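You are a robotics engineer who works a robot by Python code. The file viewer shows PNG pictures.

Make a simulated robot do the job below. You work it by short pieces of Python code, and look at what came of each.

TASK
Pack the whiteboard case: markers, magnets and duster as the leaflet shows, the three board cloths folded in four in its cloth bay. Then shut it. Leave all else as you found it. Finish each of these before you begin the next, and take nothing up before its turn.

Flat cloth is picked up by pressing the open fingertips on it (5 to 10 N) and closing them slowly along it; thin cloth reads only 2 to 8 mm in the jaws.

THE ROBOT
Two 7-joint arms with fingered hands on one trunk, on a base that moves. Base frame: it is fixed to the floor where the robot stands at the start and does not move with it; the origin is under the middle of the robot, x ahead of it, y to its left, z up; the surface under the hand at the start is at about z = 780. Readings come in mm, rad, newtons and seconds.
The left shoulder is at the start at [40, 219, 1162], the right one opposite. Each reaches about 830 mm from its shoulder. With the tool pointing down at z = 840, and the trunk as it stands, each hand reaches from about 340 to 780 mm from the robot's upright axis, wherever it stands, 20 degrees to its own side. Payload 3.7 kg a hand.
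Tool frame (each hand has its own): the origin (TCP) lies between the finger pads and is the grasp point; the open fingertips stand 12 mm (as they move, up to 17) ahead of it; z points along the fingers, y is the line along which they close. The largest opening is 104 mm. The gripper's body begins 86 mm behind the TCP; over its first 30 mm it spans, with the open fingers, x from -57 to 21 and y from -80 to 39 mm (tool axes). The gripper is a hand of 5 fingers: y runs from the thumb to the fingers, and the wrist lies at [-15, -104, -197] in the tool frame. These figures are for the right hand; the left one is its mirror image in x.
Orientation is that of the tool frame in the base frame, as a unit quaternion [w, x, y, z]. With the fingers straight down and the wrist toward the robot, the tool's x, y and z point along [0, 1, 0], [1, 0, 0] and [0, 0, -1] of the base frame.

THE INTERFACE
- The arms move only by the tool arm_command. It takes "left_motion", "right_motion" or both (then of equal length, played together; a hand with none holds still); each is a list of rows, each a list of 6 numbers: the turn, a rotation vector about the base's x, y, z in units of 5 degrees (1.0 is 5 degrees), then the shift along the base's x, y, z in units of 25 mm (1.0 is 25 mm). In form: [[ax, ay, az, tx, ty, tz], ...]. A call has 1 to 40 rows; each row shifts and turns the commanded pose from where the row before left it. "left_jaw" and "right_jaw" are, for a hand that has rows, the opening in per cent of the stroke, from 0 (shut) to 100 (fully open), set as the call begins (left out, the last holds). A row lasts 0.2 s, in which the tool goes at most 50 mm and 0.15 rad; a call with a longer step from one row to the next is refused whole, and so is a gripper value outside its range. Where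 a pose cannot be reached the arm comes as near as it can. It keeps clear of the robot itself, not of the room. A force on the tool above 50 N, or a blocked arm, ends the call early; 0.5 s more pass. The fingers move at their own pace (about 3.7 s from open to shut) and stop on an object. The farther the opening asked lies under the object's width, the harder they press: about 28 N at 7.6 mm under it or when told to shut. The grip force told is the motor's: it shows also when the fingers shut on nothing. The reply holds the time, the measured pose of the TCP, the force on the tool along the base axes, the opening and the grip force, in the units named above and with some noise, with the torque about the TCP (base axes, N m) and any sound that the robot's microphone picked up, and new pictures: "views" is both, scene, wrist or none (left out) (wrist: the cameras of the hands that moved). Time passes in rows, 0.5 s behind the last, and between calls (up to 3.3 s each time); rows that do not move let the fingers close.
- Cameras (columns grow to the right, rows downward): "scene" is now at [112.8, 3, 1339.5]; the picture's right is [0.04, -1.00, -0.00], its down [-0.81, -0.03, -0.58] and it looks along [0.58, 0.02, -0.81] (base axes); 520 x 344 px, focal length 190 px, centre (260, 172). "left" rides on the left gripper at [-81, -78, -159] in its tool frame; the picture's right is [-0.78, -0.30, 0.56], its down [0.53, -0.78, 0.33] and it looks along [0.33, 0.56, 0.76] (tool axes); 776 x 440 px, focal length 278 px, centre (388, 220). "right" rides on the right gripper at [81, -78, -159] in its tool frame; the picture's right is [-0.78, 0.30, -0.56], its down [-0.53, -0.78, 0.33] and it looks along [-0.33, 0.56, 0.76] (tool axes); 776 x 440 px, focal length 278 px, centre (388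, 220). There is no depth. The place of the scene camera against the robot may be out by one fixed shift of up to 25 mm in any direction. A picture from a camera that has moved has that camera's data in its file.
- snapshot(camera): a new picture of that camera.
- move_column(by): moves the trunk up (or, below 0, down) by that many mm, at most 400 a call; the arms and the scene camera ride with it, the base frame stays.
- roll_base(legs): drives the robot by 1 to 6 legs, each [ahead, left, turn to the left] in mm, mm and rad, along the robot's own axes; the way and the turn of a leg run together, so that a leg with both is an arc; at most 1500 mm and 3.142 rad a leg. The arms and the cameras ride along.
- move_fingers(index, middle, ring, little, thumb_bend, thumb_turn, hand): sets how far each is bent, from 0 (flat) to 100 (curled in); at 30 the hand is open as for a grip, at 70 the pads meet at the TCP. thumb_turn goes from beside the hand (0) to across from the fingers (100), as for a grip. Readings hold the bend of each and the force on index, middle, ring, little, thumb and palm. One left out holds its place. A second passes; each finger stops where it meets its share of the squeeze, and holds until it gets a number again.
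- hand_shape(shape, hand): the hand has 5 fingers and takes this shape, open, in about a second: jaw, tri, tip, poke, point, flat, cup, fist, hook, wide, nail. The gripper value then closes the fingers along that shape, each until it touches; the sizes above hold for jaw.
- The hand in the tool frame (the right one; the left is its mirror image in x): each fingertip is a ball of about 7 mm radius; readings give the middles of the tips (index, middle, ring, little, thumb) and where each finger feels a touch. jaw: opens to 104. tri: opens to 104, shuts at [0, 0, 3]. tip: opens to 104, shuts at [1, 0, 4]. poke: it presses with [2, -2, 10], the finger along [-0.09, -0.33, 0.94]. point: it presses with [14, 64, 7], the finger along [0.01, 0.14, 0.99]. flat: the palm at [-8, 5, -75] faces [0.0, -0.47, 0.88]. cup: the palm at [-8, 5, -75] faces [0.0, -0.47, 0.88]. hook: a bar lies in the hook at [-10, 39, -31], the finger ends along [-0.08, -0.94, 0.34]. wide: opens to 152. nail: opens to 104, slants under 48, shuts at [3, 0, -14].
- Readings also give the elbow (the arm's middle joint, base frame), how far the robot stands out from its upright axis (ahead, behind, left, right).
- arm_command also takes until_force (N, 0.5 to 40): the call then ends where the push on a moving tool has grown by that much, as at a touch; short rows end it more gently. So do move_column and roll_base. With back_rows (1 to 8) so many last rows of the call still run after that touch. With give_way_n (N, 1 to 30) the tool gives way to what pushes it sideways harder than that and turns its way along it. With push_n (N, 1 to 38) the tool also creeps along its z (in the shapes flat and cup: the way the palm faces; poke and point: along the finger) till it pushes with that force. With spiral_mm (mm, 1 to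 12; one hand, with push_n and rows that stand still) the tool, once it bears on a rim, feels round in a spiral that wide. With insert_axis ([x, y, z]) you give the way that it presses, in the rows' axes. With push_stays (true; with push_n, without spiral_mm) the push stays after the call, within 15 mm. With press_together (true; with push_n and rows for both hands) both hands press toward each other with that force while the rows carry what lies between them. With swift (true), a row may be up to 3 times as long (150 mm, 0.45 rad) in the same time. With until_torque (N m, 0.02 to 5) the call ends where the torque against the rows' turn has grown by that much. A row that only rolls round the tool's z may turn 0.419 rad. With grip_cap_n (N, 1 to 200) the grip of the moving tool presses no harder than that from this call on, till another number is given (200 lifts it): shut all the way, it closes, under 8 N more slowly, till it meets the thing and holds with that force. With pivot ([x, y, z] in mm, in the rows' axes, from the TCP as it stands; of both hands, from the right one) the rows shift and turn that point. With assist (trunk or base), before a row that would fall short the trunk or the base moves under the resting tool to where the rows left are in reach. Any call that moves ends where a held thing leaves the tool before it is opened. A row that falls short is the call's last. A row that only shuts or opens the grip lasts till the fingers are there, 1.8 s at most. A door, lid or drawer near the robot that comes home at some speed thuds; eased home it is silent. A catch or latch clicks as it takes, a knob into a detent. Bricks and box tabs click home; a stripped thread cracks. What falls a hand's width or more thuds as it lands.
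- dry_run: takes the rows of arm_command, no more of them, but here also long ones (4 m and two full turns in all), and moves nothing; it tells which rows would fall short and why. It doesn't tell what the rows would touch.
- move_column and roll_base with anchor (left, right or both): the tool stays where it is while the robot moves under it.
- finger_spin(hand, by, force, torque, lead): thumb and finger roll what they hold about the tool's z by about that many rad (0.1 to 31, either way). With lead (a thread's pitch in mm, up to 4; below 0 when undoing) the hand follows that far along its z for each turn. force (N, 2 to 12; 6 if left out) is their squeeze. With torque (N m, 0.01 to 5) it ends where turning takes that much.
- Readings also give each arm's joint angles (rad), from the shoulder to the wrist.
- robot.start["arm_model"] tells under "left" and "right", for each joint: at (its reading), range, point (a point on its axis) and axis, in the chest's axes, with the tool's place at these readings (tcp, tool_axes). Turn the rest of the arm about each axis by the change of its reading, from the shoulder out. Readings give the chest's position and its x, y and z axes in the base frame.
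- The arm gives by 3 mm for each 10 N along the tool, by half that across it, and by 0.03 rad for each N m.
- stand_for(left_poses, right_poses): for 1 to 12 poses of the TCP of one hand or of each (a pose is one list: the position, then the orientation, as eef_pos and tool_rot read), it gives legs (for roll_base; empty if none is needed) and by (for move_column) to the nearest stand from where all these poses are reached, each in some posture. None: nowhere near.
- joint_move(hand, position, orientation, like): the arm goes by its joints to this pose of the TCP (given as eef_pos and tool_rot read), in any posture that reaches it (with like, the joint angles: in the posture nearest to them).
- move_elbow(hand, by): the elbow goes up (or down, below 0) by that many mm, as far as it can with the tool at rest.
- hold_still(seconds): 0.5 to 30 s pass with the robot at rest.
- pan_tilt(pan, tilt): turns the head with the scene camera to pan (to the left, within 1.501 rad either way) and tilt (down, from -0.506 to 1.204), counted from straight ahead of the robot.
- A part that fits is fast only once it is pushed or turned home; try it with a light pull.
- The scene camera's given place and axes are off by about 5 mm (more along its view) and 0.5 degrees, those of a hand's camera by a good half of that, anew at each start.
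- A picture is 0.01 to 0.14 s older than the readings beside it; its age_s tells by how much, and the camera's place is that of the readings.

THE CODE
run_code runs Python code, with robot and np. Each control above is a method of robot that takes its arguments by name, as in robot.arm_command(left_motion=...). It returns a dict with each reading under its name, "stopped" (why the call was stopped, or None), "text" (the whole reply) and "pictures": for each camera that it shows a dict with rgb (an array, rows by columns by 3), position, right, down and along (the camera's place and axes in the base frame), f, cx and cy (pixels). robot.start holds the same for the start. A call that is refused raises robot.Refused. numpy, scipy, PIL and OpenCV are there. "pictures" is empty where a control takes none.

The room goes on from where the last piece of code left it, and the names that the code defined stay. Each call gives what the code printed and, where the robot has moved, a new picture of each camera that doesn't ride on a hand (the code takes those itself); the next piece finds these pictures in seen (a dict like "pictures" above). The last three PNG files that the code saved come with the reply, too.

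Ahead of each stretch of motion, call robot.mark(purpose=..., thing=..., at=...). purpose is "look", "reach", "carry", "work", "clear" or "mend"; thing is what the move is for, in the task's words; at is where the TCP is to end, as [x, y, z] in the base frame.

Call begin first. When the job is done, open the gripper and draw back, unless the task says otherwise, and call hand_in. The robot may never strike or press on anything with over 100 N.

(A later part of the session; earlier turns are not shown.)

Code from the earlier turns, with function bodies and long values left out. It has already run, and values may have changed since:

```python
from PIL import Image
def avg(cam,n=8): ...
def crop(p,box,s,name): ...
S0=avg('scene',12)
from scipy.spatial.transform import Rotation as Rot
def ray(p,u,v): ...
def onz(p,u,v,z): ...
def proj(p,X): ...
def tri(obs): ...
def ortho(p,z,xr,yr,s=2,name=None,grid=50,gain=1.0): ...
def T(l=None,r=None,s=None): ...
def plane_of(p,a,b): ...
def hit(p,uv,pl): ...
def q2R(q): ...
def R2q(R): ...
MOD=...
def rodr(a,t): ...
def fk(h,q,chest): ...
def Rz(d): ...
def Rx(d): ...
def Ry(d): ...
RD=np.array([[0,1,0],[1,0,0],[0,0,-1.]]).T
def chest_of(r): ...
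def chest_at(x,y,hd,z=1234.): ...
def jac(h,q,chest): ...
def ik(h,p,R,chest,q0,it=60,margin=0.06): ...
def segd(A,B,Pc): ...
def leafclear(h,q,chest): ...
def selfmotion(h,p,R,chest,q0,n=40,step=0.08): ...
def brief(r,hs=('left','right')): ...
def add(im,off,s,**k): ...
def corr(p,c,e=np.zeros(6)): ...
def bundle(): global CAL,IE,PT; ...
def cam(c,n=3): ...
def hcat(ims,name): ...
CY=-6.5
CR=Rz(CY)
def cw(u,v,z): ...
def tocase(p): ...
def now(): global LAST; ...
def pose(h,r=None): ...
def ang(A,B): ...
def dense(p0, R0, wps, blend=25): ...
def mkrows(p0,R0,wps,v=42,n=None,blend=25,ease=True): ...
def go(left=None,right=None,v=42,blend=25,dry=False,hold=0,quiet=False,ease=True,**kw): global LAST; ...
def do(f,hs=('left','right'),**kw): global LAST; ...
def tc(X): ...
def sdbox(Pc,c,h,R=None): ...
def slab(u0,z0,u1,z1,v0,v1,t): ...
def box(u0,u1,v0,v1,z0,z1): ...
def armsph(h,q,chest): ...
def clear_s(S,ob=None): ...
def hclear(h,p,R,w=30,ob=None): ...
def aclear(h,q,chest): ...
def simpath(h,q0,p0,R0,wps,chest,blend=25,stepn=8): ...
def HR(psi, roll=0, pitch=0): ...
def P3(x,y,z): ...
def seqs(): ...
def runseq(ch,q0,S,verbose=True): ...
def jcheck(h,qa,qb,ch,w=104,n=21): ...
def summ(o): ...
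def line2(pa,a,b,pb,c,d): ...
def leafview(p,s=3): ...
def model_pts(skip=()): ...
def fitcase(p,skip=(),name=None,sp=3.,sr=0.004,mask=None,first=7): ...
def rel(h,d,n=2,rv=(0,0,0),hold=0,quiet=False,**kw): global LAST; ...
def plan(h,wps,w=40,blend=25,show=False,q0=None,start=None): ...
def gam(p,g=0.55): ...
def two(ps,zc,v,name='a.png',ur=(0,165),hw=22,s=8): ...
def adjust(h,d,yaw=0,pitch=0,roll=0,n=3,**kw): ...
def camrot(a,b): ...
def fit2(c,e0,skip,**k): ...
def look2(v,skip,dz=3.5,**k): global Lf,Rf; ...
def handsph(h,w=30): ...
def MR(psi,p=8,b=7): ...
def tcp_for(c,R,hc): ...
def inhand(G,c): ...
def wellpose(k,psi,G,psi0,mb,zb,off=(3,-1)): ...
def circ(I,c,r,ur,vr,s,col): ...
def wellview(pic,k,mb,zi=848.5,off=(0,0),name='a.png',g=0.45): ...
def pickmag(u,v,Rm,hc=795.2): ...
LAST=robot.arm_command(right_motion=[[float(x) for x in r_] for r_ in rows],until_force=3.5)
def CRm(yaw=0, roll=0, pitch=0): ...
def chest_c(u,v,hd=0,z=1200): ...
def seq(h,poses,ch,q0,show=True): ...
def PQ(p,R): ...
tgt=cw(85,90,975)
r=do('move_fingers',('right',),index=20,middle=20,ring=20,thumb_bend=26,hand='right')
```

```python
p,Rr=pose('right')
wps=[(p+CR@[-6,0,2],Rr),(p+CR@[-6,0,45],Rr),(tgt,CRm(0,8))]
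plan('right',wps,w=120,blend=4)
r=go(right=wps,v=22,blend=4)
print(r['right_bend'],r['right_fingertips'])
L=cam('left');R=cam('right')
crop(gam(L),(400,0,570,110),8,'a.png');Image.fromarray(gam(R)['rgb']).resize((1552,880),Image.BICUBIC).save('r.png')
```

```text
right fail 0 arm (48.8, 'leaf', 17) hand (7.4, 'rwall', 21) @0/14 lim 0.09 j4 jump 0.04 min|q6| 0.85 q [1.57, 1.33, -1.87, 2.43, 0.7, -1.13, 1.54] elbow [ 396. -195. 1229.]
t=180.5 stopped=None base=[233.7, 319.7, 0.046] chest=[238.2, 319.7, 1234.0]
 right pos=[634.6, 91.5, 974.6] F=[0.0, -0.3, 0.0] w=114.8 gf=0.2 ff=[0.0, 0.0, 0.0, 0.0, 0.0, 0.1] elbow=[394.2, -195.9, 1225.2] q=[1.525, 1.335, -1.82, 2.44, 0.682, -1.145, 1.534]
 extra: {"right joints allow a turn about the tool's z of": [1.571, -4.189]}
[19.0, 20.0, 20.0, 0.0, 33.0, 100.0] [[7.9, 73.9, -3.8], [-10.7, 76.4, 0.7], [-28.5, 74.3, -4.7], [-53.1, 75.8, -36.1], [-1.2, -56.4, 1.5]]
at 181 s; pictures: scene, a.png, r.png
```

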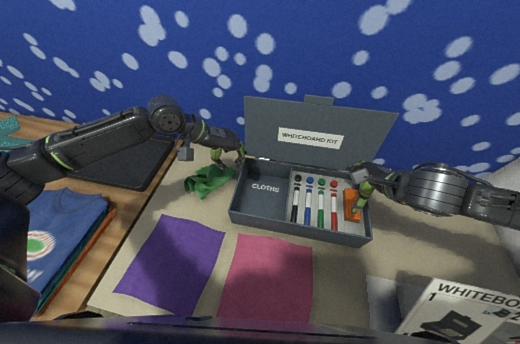

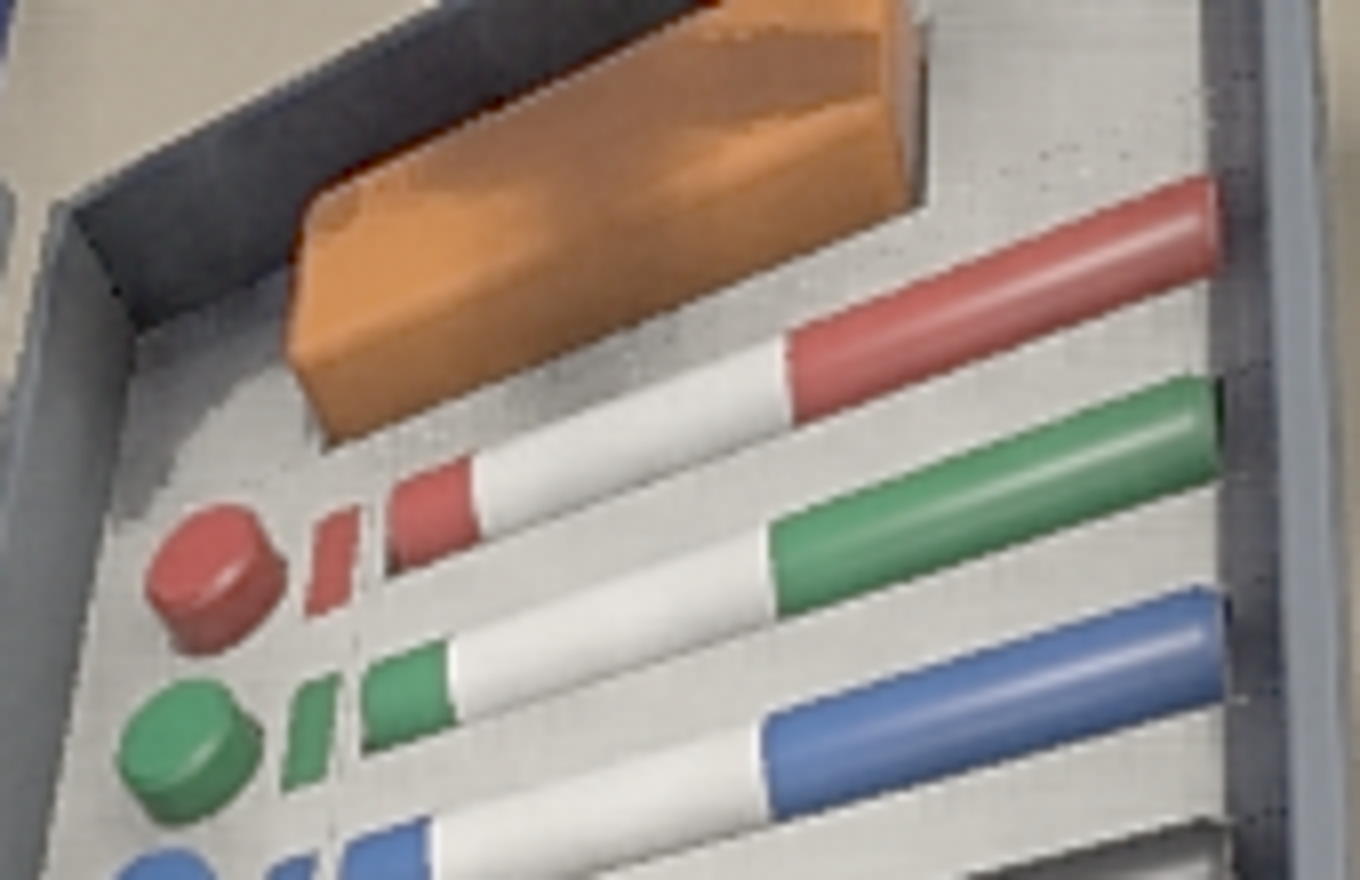

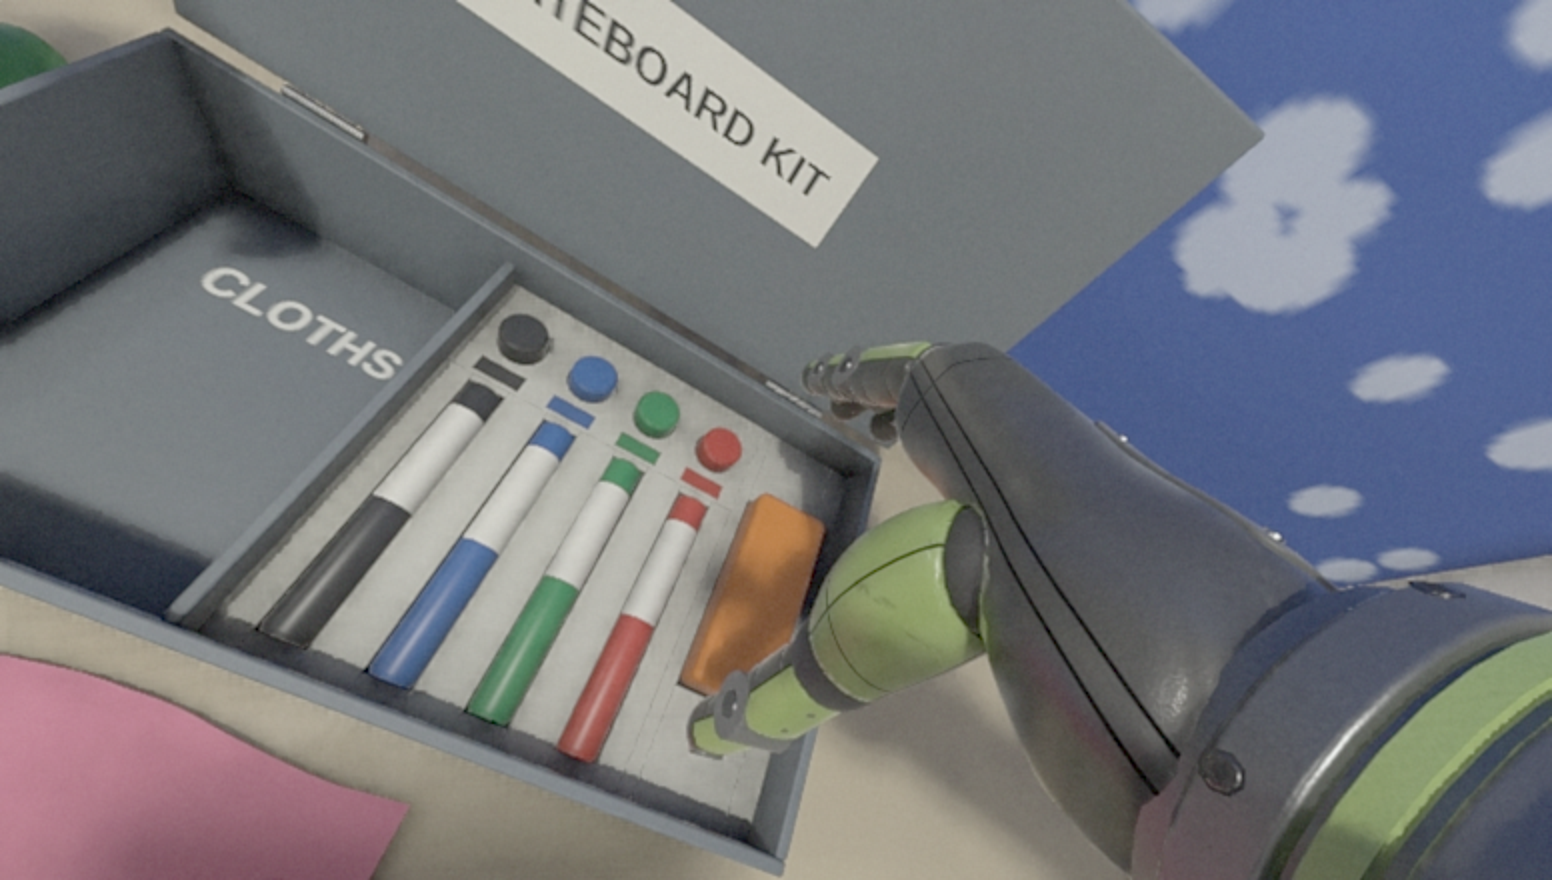

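```python
def legto(u,v,hd):
    x,y,h0=LAST['robot x, y, heading'];t=cw(u,v,0)[:2];th=np.radians(CY+hd)-h0
    d=Rz(-np.degrees(h0))[:2,:2]@(t-[x,y])
    V=np.eye(2) if abs(th)<1e-4 else np.array([[np.sin(th),-(1-np.cos(th))],[1-np.cos(th),np.sin(th)]])/th
    return [float(z) for z in np.r_[np.linalg.solve(V,d),th]]
lg=legto(-530,420,0);print(lg)
# clearance of the riding arms
x,y,h0=LAST['robot x, y, heading']
for t in np.linspace(0,1,7):
    th=lg[2]*t;V=np.eye(2) if abs(th)<1e-4 else np.array([[np.sin(th),-(1-np.cos(th))],[1-np.cos(th),np.sin(th)]])/th
    c=np.array([x,y])+Rz(np.degrees(h0))[:2,:2]@V@np.array(lg[:2])*t
    ch=chest_at(c[0]+2,c[1],np.degrees(h0+th))
    print([(aclear(h,np.array(LAST[h+'_joint angles']),ch),hclear(h,*fk(h,np.array(LAST[h+'_joint angles']),ch)[:2],100)) for h in('left','right')])
```

```text
[-179.55738921277398, 163.81671029252217, -0.15944640137963143]
[((203.3, 'lid', 17), (100.2, 'lwall', 19)), ((100.2, 'leaf', 17), (90.4, 'front', 13))]
[((230.4, 'lid', 17), (98.0, 'lwall', 19)), ((92.0, 'leaf', 17), (89.1, 'front', 13))]
[((257.8, 'lid', 17), (96.8, 'lwall', 19)), ((90.5, 'leaf', 15), (92.3, 'leaf', 1))]
[((285.6, 'lid', 17), (96.5, 'lwall', 18)), ((102.2, 'leaf', 15), (86.6, 'leaf', 3))]
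[((305.4, 'front', 19), (96.6, 'front', 18)), ((124.6, 'leaf', 15), (87.7, 'leaf', 3))]
[((317.1, 'lwall', 18), (100.6, 'front', 19)), ((154.4, 'leaf', 15), (96.6, 'leaf', 6))]
[((330.3, 'front', 17), (112.1, 'lwall', 19)), ((188.6, 'leaf', 15), (110.8, 'leaf', 9))]
at 181 s; pictures: none, as the robot has not moved
```

```python
robot.mark(purpose='reach',thing='pink board cloth',at=[float(x) for x in cw(-155,175,793).round()])
do('roll_base',legs=[lg])
do('move_column',by=-40)
S=cam('scene',6);L=cam('left');R=cam('right')
Image.fromarray(gam(S)['rgb']).resize((1560,1032),Image.BICUBIC).save('s.png')
Image.fromarray(gam(L)['rgb']).resize((1552,880),Image.BICUBIC).save('l.png')
Image.fromarray(gam(R)['rgb']).resize((1552,880),Image.BICUBIC).save('r.png')
print(tc(np.r_[LAST['robot x, y, heading'][:2],0]))
```

```text
t=182.9 stopped=None base=[63.6, 490.7, -0.113] chest=[63.5, 488.1, 1234.0]
 left pos=[526.3, 533.7, 981.9] F=[-0.1, 0.3, -0.5] w=26.9 gf=0.0 ff=[0.0, 0.0, 0.0, 0.1, 0.0, 0.0] elbow=[367.8, 896.1, 1165.1] q=[1.244, 0.824, -1.328, 1.874, 1.484, -0.991, -0.206]
 right pos=[418.9, 199.4, 974.8] F=[-0.3, -0.7, 0.4] w=114.8 gf=0.1 ff=[0.1, 0.0, 0.1, 0.0, 0.0, 0.0] elbow=[134.9, -45.8, 1225.0] q=[1.525, 1.337, -1.819, 2.436, 0.693, -1.141, 1.531]
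t=184.0 stopped=None base=[63.6, 490.7, -0.113] chest=[63.8, 487.1, 1196.0]
 left pos=[526.9, 532.7, 943.5] F=[0.1, 0.2, 0.0] w=26.9 gf=0.1 ff=[0.0, 0.1, 0.0, 0.0, 0.0, 0.0] elbow=[368.4, 894.8, 1126.0] q=[1.241, 0.822, -1.325, 1.873, 1.484, -0.993, -0.208]
 right pos=[418.8, 198.2, 935.5] F=[-0.4, -0.4, 0.5] w=114.8 gf=0.0 ff=[0.0, 0.0, 0.0, 0.0, 0.0, 0.0] elbow=[135.0, -46.1, 1187.0] q=[1.517, 1.339, -1.813, 2.435, 0.688, -1.14, 1.529]
[-526.5  421.8    0. ]
at 184 s; pictures: scene, s.png, l.png, r.png
```

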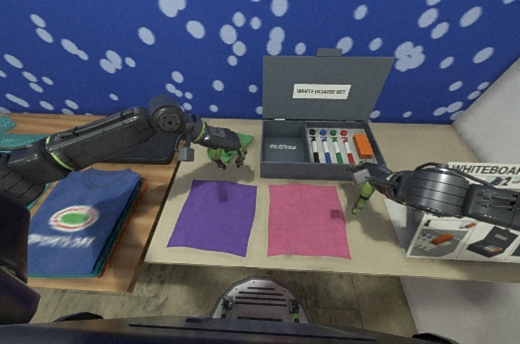

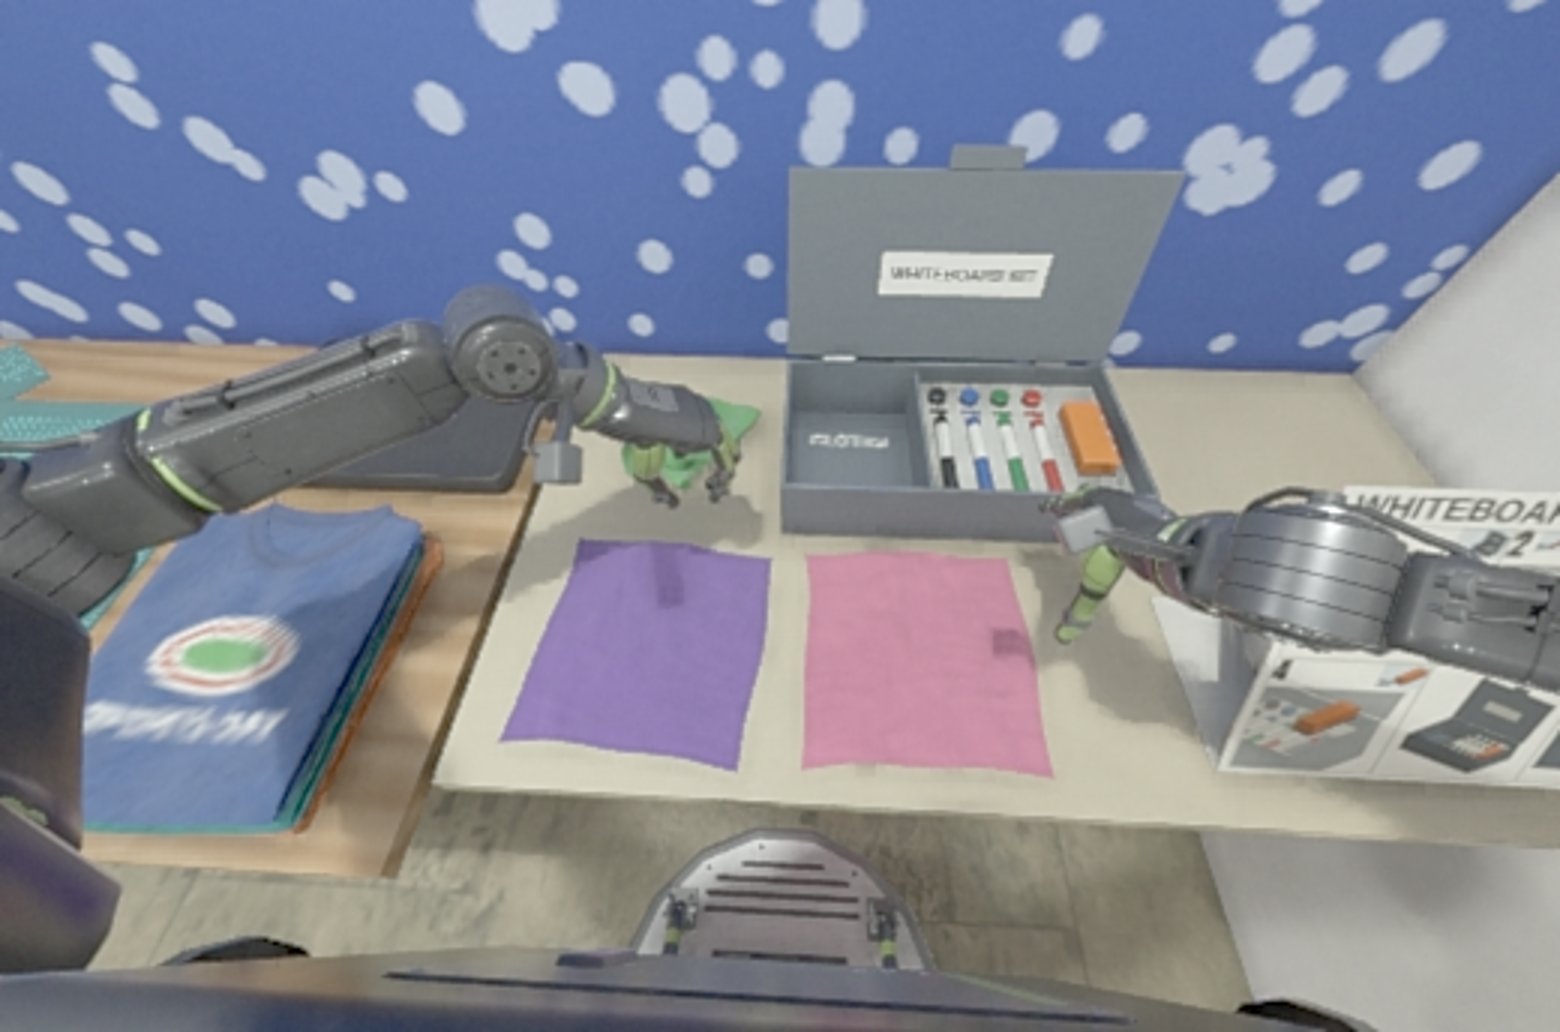

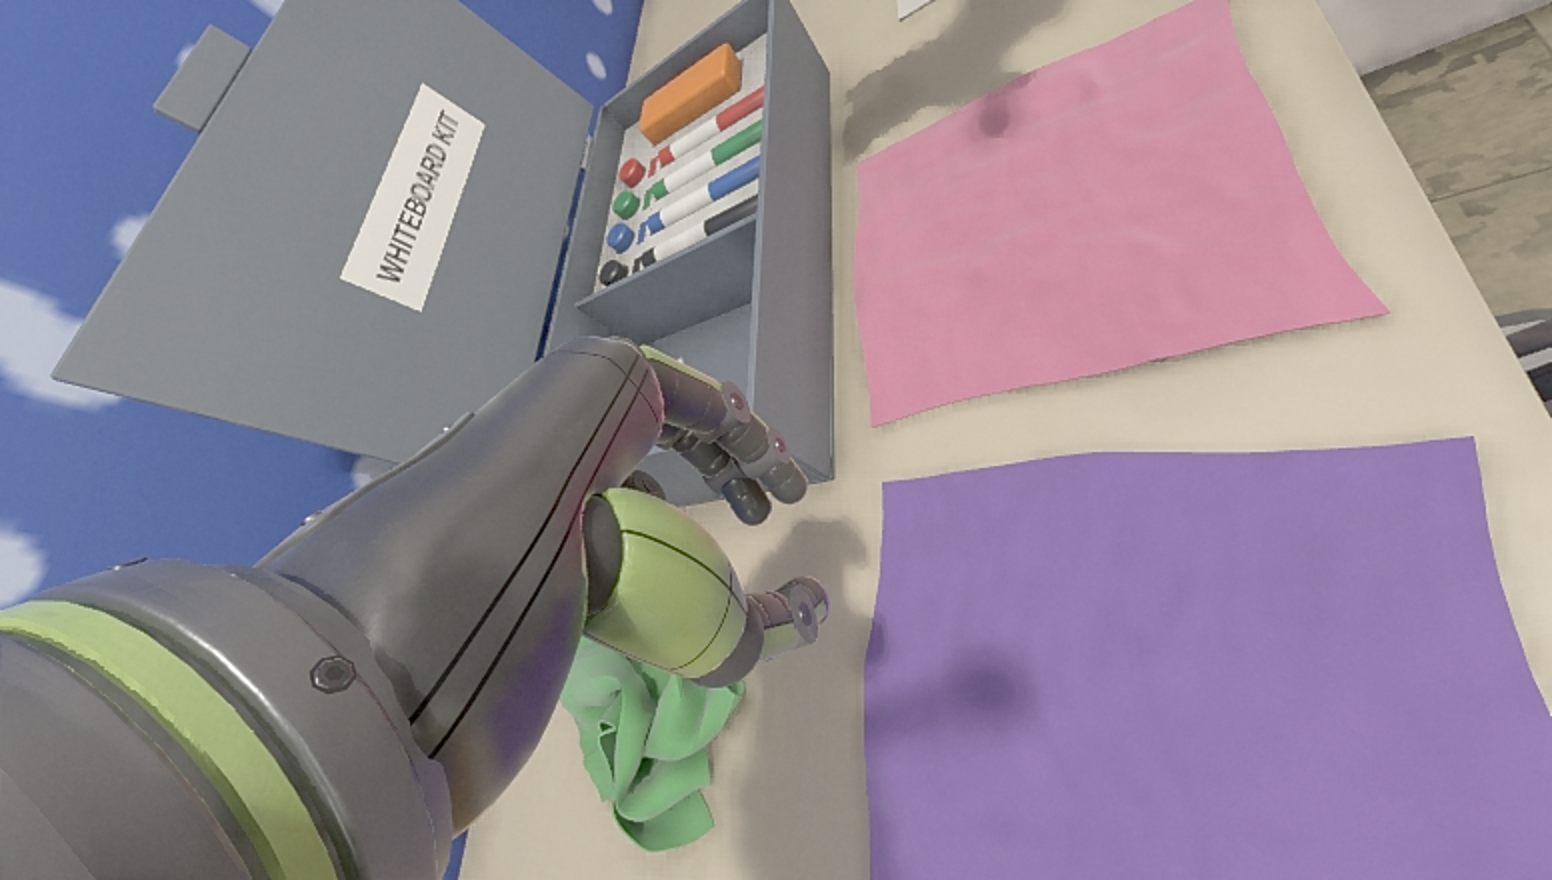

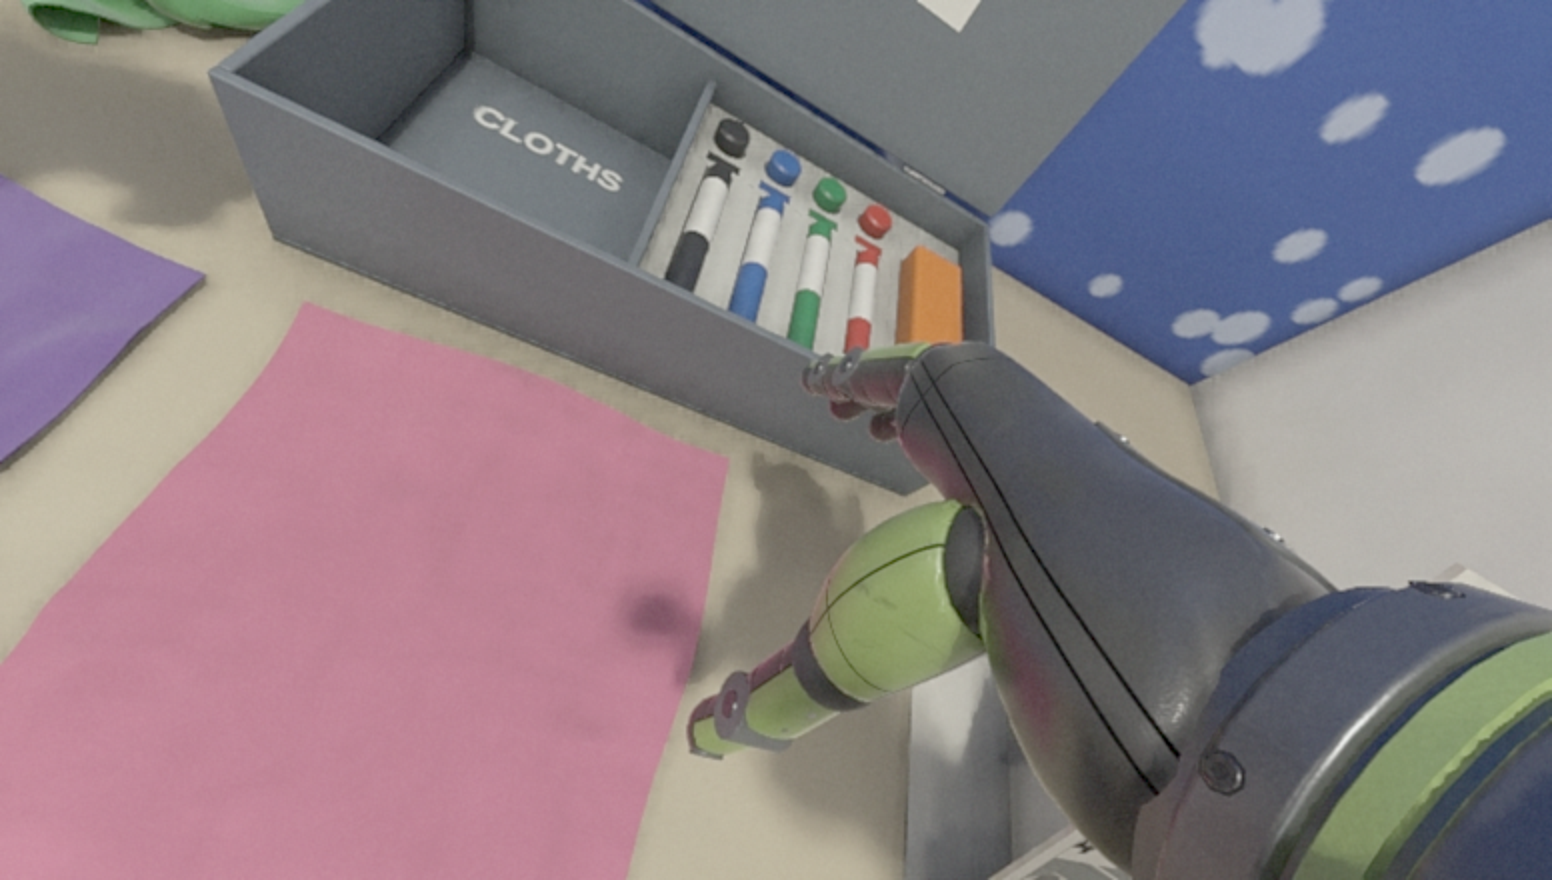

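```python
crop(S0,(250,150,520,344),5,'a.png')
hcat([ortho(tocase(gam(p)),782,(-330,20),(100,760),1.15,grid=50) for p in (S,L)],'b.png')
def cc(p,u,v,z=782): return tc(onz(p,u,v,z)).round(1)
print('pink L',[cc(L,*np.array(x)/2) for x in((858,163),(872,428),(1390,313))])
print('pink R',[cc(R,*np.array(x)/2) for x in((729,459),(305,302))])
print('pink S',[cc(S,*np.array(x)/3) for x in((1007,559),(806,555),(802,769),(1054,778))])
print('purple L',[cc(L,*np.array(x)/2) for x in((883,483),(1474,436))])
print('purple S',[cc(S,*np.array(x)/3) for x in((771,559),(580,540),(500,742),(738,771))])
print('case corner',cc(L,834/2,479/2,779),cc(R,275/2,238/2,779),cc(S,782/3,533/3,779),cc(L,829/2,73/2,779),cc(R,906/2,495/2,779))
print(tc(tri([(L,436,214),(R,152.5,151)])[0]),tc(tri([(L,429,81.5),(R,364.5,229.5)])[0]))
```

```text
pink L [array([-34.2, 151.6, 782. ]), array([-36.2, 401.8, 782. ]), array([-286.7,  402.3,  782. ])]
pink R [array([-29.3, 150.2, 782. ]), array([-32.1, 401.1, 782. ])]
pink S [array([-34.3, 151.3, 782. ]), array([-38. , 399.6, 782. ]), array([-287.4,  399.4,  782. ]), array([-285.3,  152.9,  782. ])]
purple L [array([-42.2, 442.1, 782. ]), array([-292.8,  463.5,  782. ])]
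purple S [array([-45.6, 442.9, 782. ]), array([-26.7, 687.5, 782. ]), array([-274.5,  707.7,  782. ]), array([-291.8,  462.6,  782. ])]
case corner [ -5.1 432.2 779. ] [  0.7 433.4 779. ] [ -4.1 430.9 779. ] [ -5.9   7.9 779. ] [ -0.7  -0.3 779. ]
[-34.1 401.1 781.8] [-32.2 151.  782.8]
at 184 s; pictures: a.png, b.png
```

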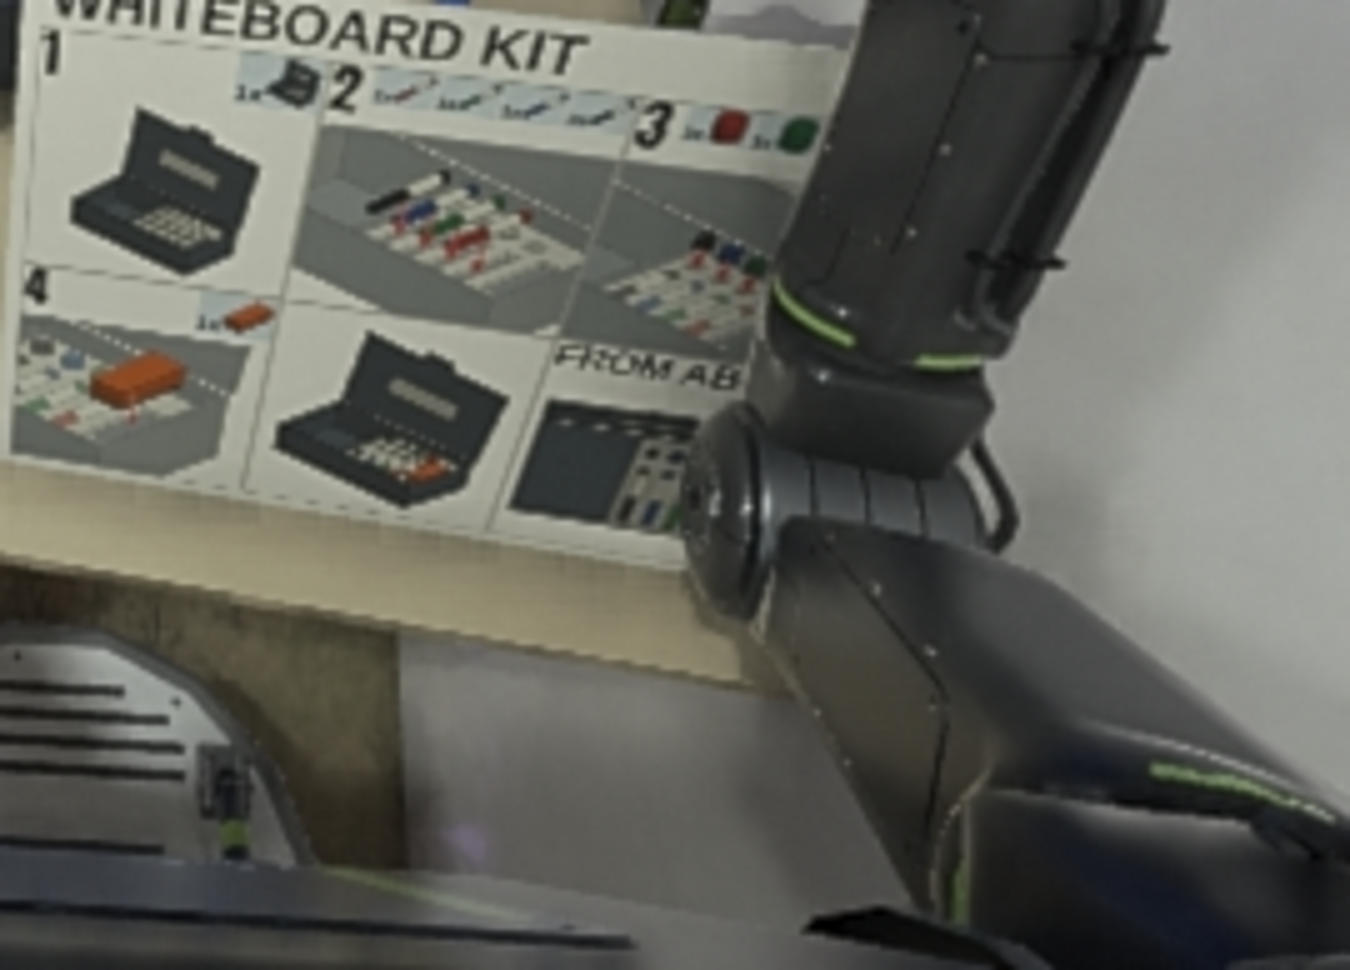

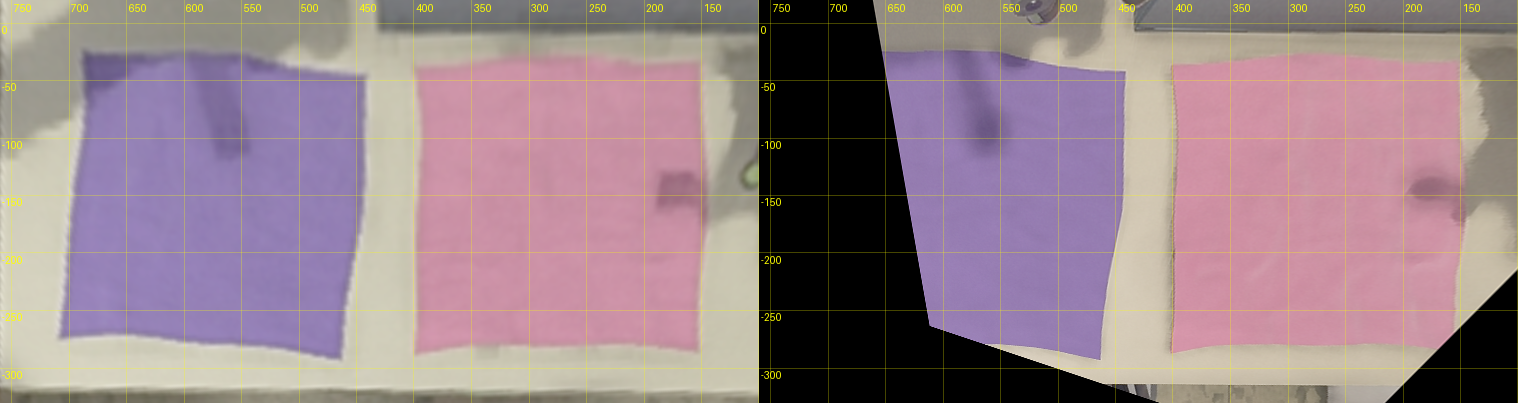

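```python
pl,pr=cw(-160,374,812),cw(-155,174,812)
Rl,Rr=CRm(0,-8),CRm(0,8)
wl=[(cw(-150,385,865),CRm(-8,-8)),(pl,Rl)];wr=[(cw(-150,168,865),Rr),(pr,Rr)]
plan('left',wl,w=42);plan('right',wr,w=42)
t=go(left=wl,right=wr,dry=True)
```

```text
left fail 0 arm (239.8, 'lwall', 17) hand (76.0, 'front', 17) @16/42 lim 0.39 j4 jump 0.06 min|q6| 0.96 q [0.78, 0.28, -1.49, 1.98, 0.16, -1.59, 1.6] elbow [351. 746. 978.]
right fail 0 arm (117.2, 'leaf', 15) hand (95.5, 'front', 15) @8/14 lim 0.09 j4 jump 0.04 min|q6| 0.84 q [1.22, 1.25, -1.96, 2.23, 0.24, -0.84, 1.64] elbow [ 152.  -39. 1148.]
12 rows: every row is in reach
left fingertips at the last pose, as now bent (base frame): [[441.0, 390.0, 808.0], [444.0, 407.0, 805.0], [419.0, 434.0, 862.0], [419.0, 446.0, 867.0], [401.0, 403.0, 808.0]]
right fingertips at the last pose, as now bent (base frame): [[479.0, 201.0, 817.0], [479.0, 183.0, 810.0], [475.0, 165.0, 813.0], [474.0, 137.0, 841.0], [349.0, 208.0, 810.0]]
at 184 s; pictures: scene
```

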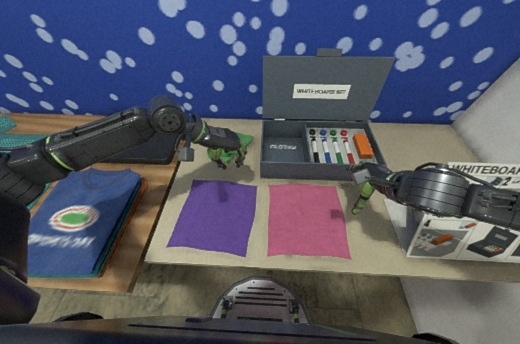

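```python
robot.mark(purpose='reach',thing='pink board cloth',at=[float(x) for x in pr.round()])
do('hand_shape',('left',),shape='jaw',hand='left')
do('hand_shape',('right',),shape='jaw',hand='right')
r=go(left=wl,right=wr,left_jaw=38,right_jaw=38,grip_cap_n=200,hold=1)
def tips(h):
    p,R_=pose(h);return np.array([tc(p+R_@np.array(t)) for t in LAST[h+'_fingertips']])
for h in('left','right'):print(LAST[h+'_fingertips'],tips(h).round(1).tolist())
def look(n=3):
    global S,L,R
    S=cam('scene',n);L=cam('left',n);R=cam('right',n)
    Image.fromarray(gam(L)['rgb']).resize((1552,880),Image.BICUBIC).save('l.png')
    Image.fromarray(gam(R)['rgb']).resize((1552,880),Image.BICUBIC).save('r.png')
look()
```

```text
t=184.9 stopped=None base=[63.7, 490.7, -0.113] chest=[63.8, 487.1, 1196.0]
 left pos=[526.8, 532.9, 943.0] F=[0.0, 0.2, -0.1] w=103.9 gf=0.1 ff=[0.0, 0.0, 0.0, 0.0, 0.0, 0.0] elbow=[368.4, 894.8, 1126.0] q=[1.239, 0.822, -1.326, 1.871, 1.482, -0.991, -0.208]
t=185.8 stopped=None base=[63.7, 490.7, -0.113] chest=[63.8, 487.1, 1196.0]
 right pos=[418.8, 198.7, 935.3] F=[-0.4, -0.5, 0.5] w=98.7 gf=0.1 ff=[0.0, 0.0, 0.0, 0.0, 0.0, 0.0] elbow=[135.0, -46.1, 1187.0] q=[1.517, 1.337, -1.813, 2.435, 0.686, -1.14, 1.532]
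t=188.7 stopped=None base=[63.7, 490.7, -0.113] chest=[63.1, 486.3, 1194.4]
 left pos=[422.2, 401.3, 810.2] F=[0.0, 0.4, -0.1] w=39.5 gf=0.0 ff=[0.0, 0.0, 0.0, 0.0, 0.1, 0.0] elbow=[353.8, 747.0, 978.9] q=[0.794, 0.284, -1.504, 1.986, 0.169, -1.599, 1.611]
 right pos=[404.5, 202.1, 811.7] F=[-0.2, -0.7, 0.4] w=38.5 gf=0.1 ff=[0.1, 0.1, 0.0, 0.1, 0.0, 0.1] elbow=[152.0, -39.9, 1149.0] q=[1.23, 1.251, -1.969, 2.241, 0.248, -0.848, 1.637]
 extra: {"left joints allow a turn about the tool's z of": [1.396, -1.396], "right joints allow a turn about the tool's z of": [1.92, -0.698]}
[[-5.9, 26.4, 3.4], [10.8, 27.4, 4.4], [28.1, 26.7, 0.2], [41.9, 29.0, -12.1], [-0.3, -28.1, 3.0]] [[-133.7, 367.3, 807.6], [-132.7, 383.7, 804.4], [-133.5, 401.4, 806.2], [-131.2, 416.8, 816.5], [-188.2, 372.8, 807.3]]
[[5.7, 27.8, 3.8], [-10.5, 27.6, 3.9], [-28.1, 27.7, 1.4], [-43.4, 30.3, -11.6], [-0.3, -27.5, 2.8]] [[-127.4, 179.8, 808.6], [-127.6, 163.8, 806.3], [-127.5, 146.0, 806.3], [-124.9, 129.0, 817.0], [-182.7, 173.8, 809.0]]
at 189 s; pictures: scene, l.png, r.png
```

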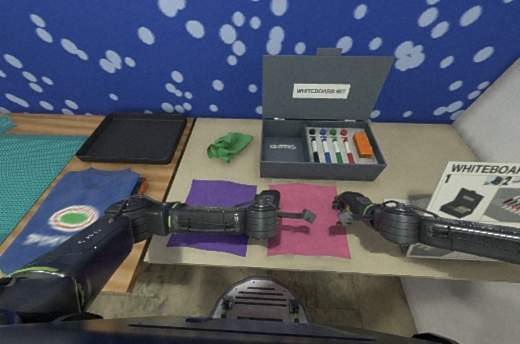

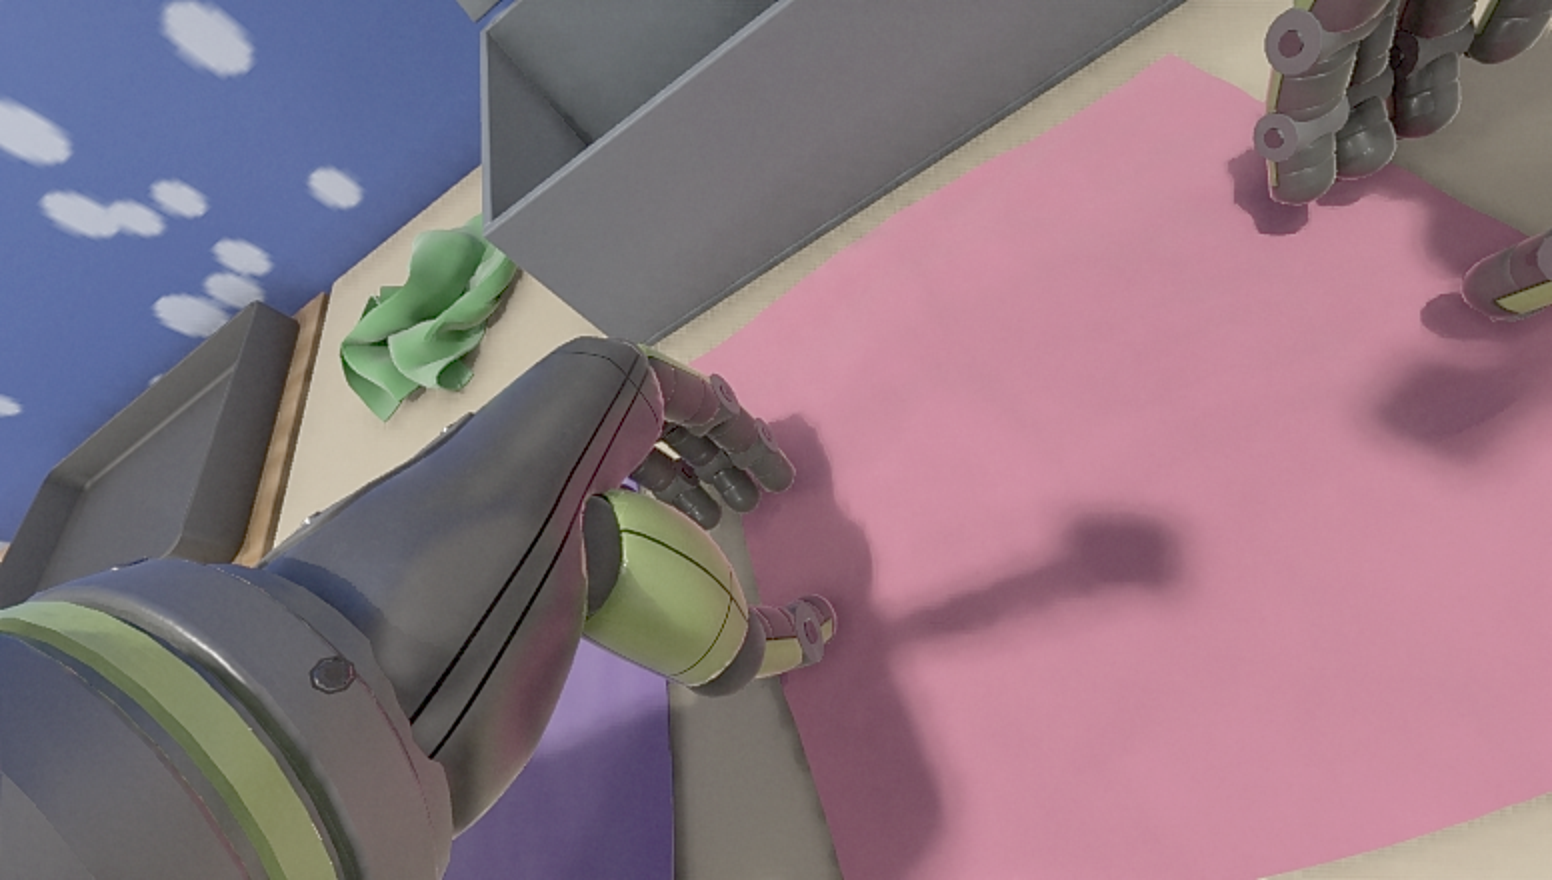

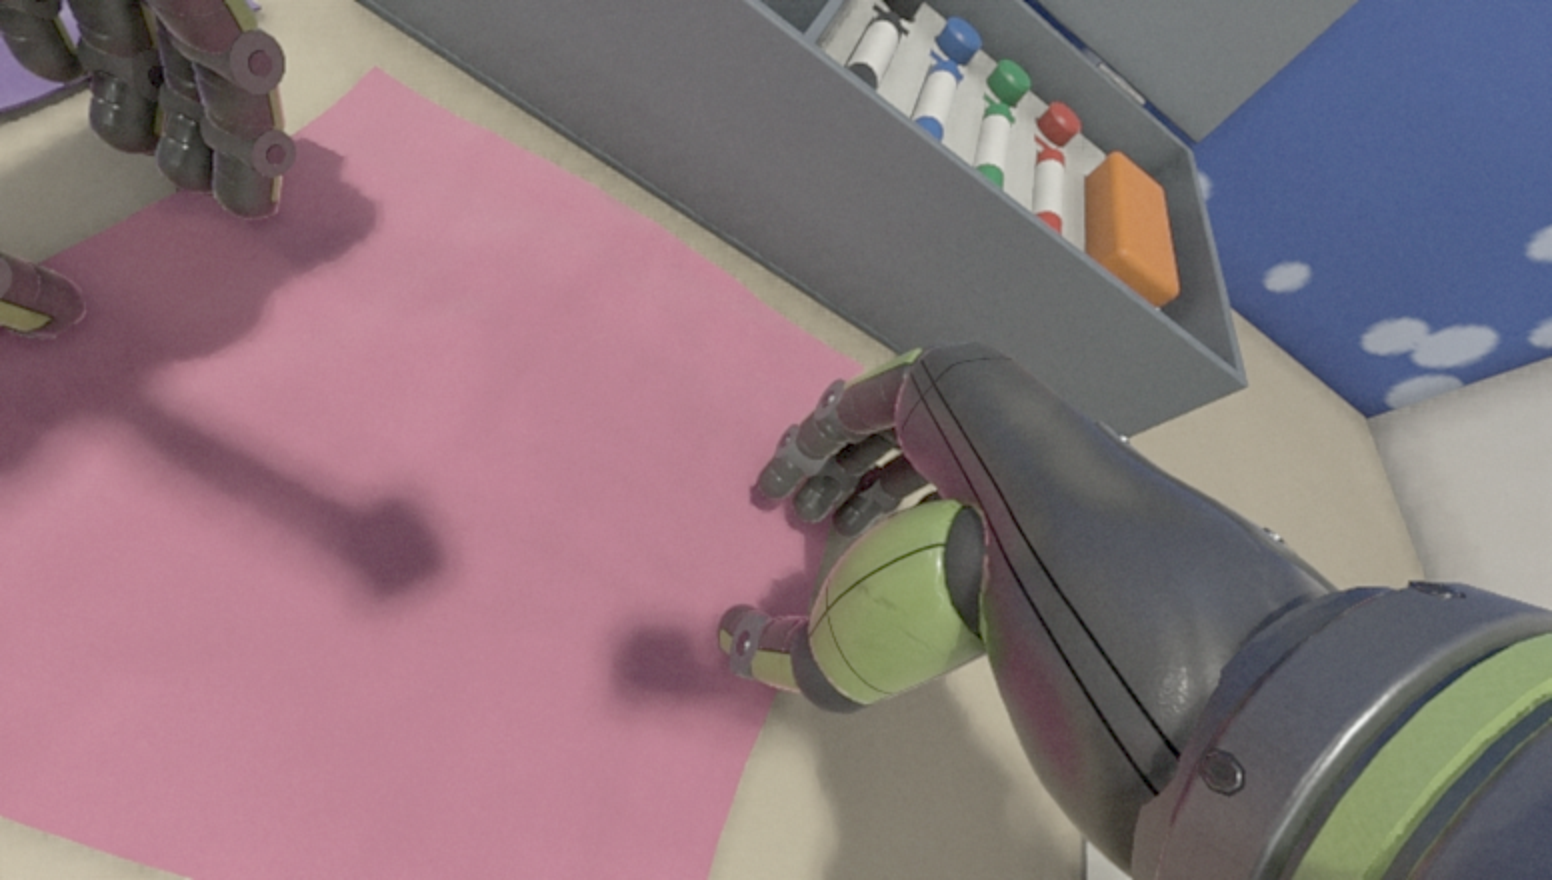

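```python
def rows_to(h,p,Rt,n=3,hold=0):
    p0,R0_=pose(h);rv=np.degrees(Rot.from_matrix(Rt@R0_.T).as_rotvec())
    return [[float(x) for x in np.r_[rv/5/n,(p-p0)/25/n]]]*n+[[0.]*6]*hold
def AC(hs=None,**kw):
    global LAST
    LAST=robot.arm_command(**kw);brief(LAST,hs or [h for h in('left','right') if h+'_motion' in kw]);return LAST
robot.mark(purpose='reach',thing='pink board cloth',at=[float(x) for x in cw(-155,175,793).round()])
r=AC(left_motion=rows_to('left',cw(-160,373,802),CRm(0,-5,1.5),3,5),right_motion=rows_to('right',cw(-155,175,802),CRm(0,5,1.5),3,5),push_n=7)
for h in('left','right'):print(tc(pose(h)[0]),tips(h).round(1).tolist())
```

```text
t=190.7 stopped=None base=[63.7, 490.7, -0.113] chest=[62.1, 487.1, 1194.4]
 left pos=[422.0, 399.5, 794.9] F=[0.4, 1.1, 6.6] w=39.9 gf=0.1 ff=[0.0, 0.0, 0.0, 0.0, 0.0, 0.1] elbow=[351.0, 736.1, 973.0] q=[0.78, 0.25, -1.539, 1.929, 0.115, -1.609, 1.606]
 right pos=[405.7, 204.7, 792.8] F=[-0.7, -0.9, 7.2] w=39.9 gf=0.2 ff=[0.0, 0.0, 0.0, 0.0, 0.0, 0.0] elbow=[166.1, -33.0, 1133.9] q=[1.161, 1.189, -1.965, 2.21, 0.136, -0.913, 1.693]
 extra: {'left_mean force': [0.01, 1.07, 6.81], 'right_mean force': [-0.46, -0.87, 5.85], "left joints allow a turn about the tool's z of": [1.571, -0.698], "right joints allow a turn about the tool's z of": [1.92, -0.873]}
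[-160.1  371.8  794.9] [[-133.6, 365.6, 792.7], [-132.6, 382.2, 790.3], [-133.4, 399.8, 792.9], [-131.4, 414.6, 804.0], [-188.1, 371.2, 791.2]]
[-154.3  176.4  792.8] [[-126.4, 182.4, 790.2], [-126.5, 166.3, 788.7], [-126.4, 148.6, 789.6], [-124.1, 132.2, 801.3], [-182.1, 176.3, 789.5]]
at 191 s; pictures: scene
```

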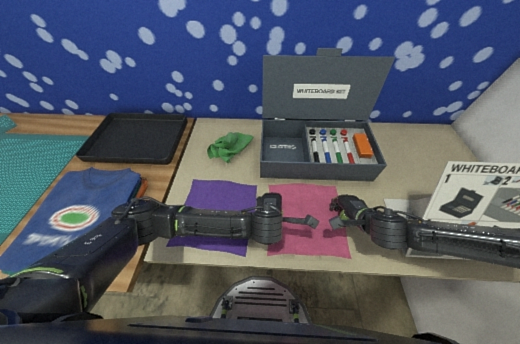

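```python
robot.mark(purpose='work',thing='pink board cloth',at=[float(x) for x in pose('right')[0].round()])
Z=[[0.]*6]
r=AC(left_motion=Z*3,right_motion=Z*3,push_n=7,left_jaw=0,right_jaw=0)
for h in('left','right'):print(tc(pose(h)[0]),tips(h).round(1).tolist())
look()
```

```text
t=193.8 stopped=None base=[63.6, 490.6, -0.113] chest=[62.1, 486.8, 1194.4]
 left pos=[421.3, 398.9, 794.6] F=[0.3, -1.5, 5.6] w=0.0 gf=28.2 ff=[0.0, 0.1, 0.1, 0.0, 0.0, 0.0] elbow=[350.1, 736.1, 973.1] q=[0.777, 0.251, -1.541, 1.93, 0.11, -1.607, 1.607]
 right pos=[405.8, 205.2, 792.7] F=[-0.6, -0.2, 7.2] w=0.0 gf=28.0 ff=[0.1, 0.1, 0.0, 0.0, 0.1, 0.1] elbow=[165.8, -32.9, 1132.9] q=[1.155, 1.187, -1.963, 2.21, 0.127, -0.916, 1.698]
 extra: {'left_mean force': [0.0, -1.2, 5.12], 'right_mean force': [-0.84, 0.24, 6.02], "left joints allow a turn about the tool's z of": [1.571, -0.698], "right joints allow a turn about the tool's z of": [1.92, -0.873]}
[-160.7  371.1  794.6] [[-162.4, 364.9, 792.0], [-160.9, 383.9, 789.8], [-160.3, 399.1, 792.3], [-160.2, 413.9, 803.2], [-160.2, 374.5, 792.8]]
[-154.2  176.9  792.7] [[-152.6, 184.2, 789.5], [-153.7, 163.7, 788.4], [-153.8, 149.2, 790.1], [-153.7, 133.7, 800.5], [-161.8, 177.6, 789.7]]
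at 201 s; pictures: scene, l.png, r.png
```

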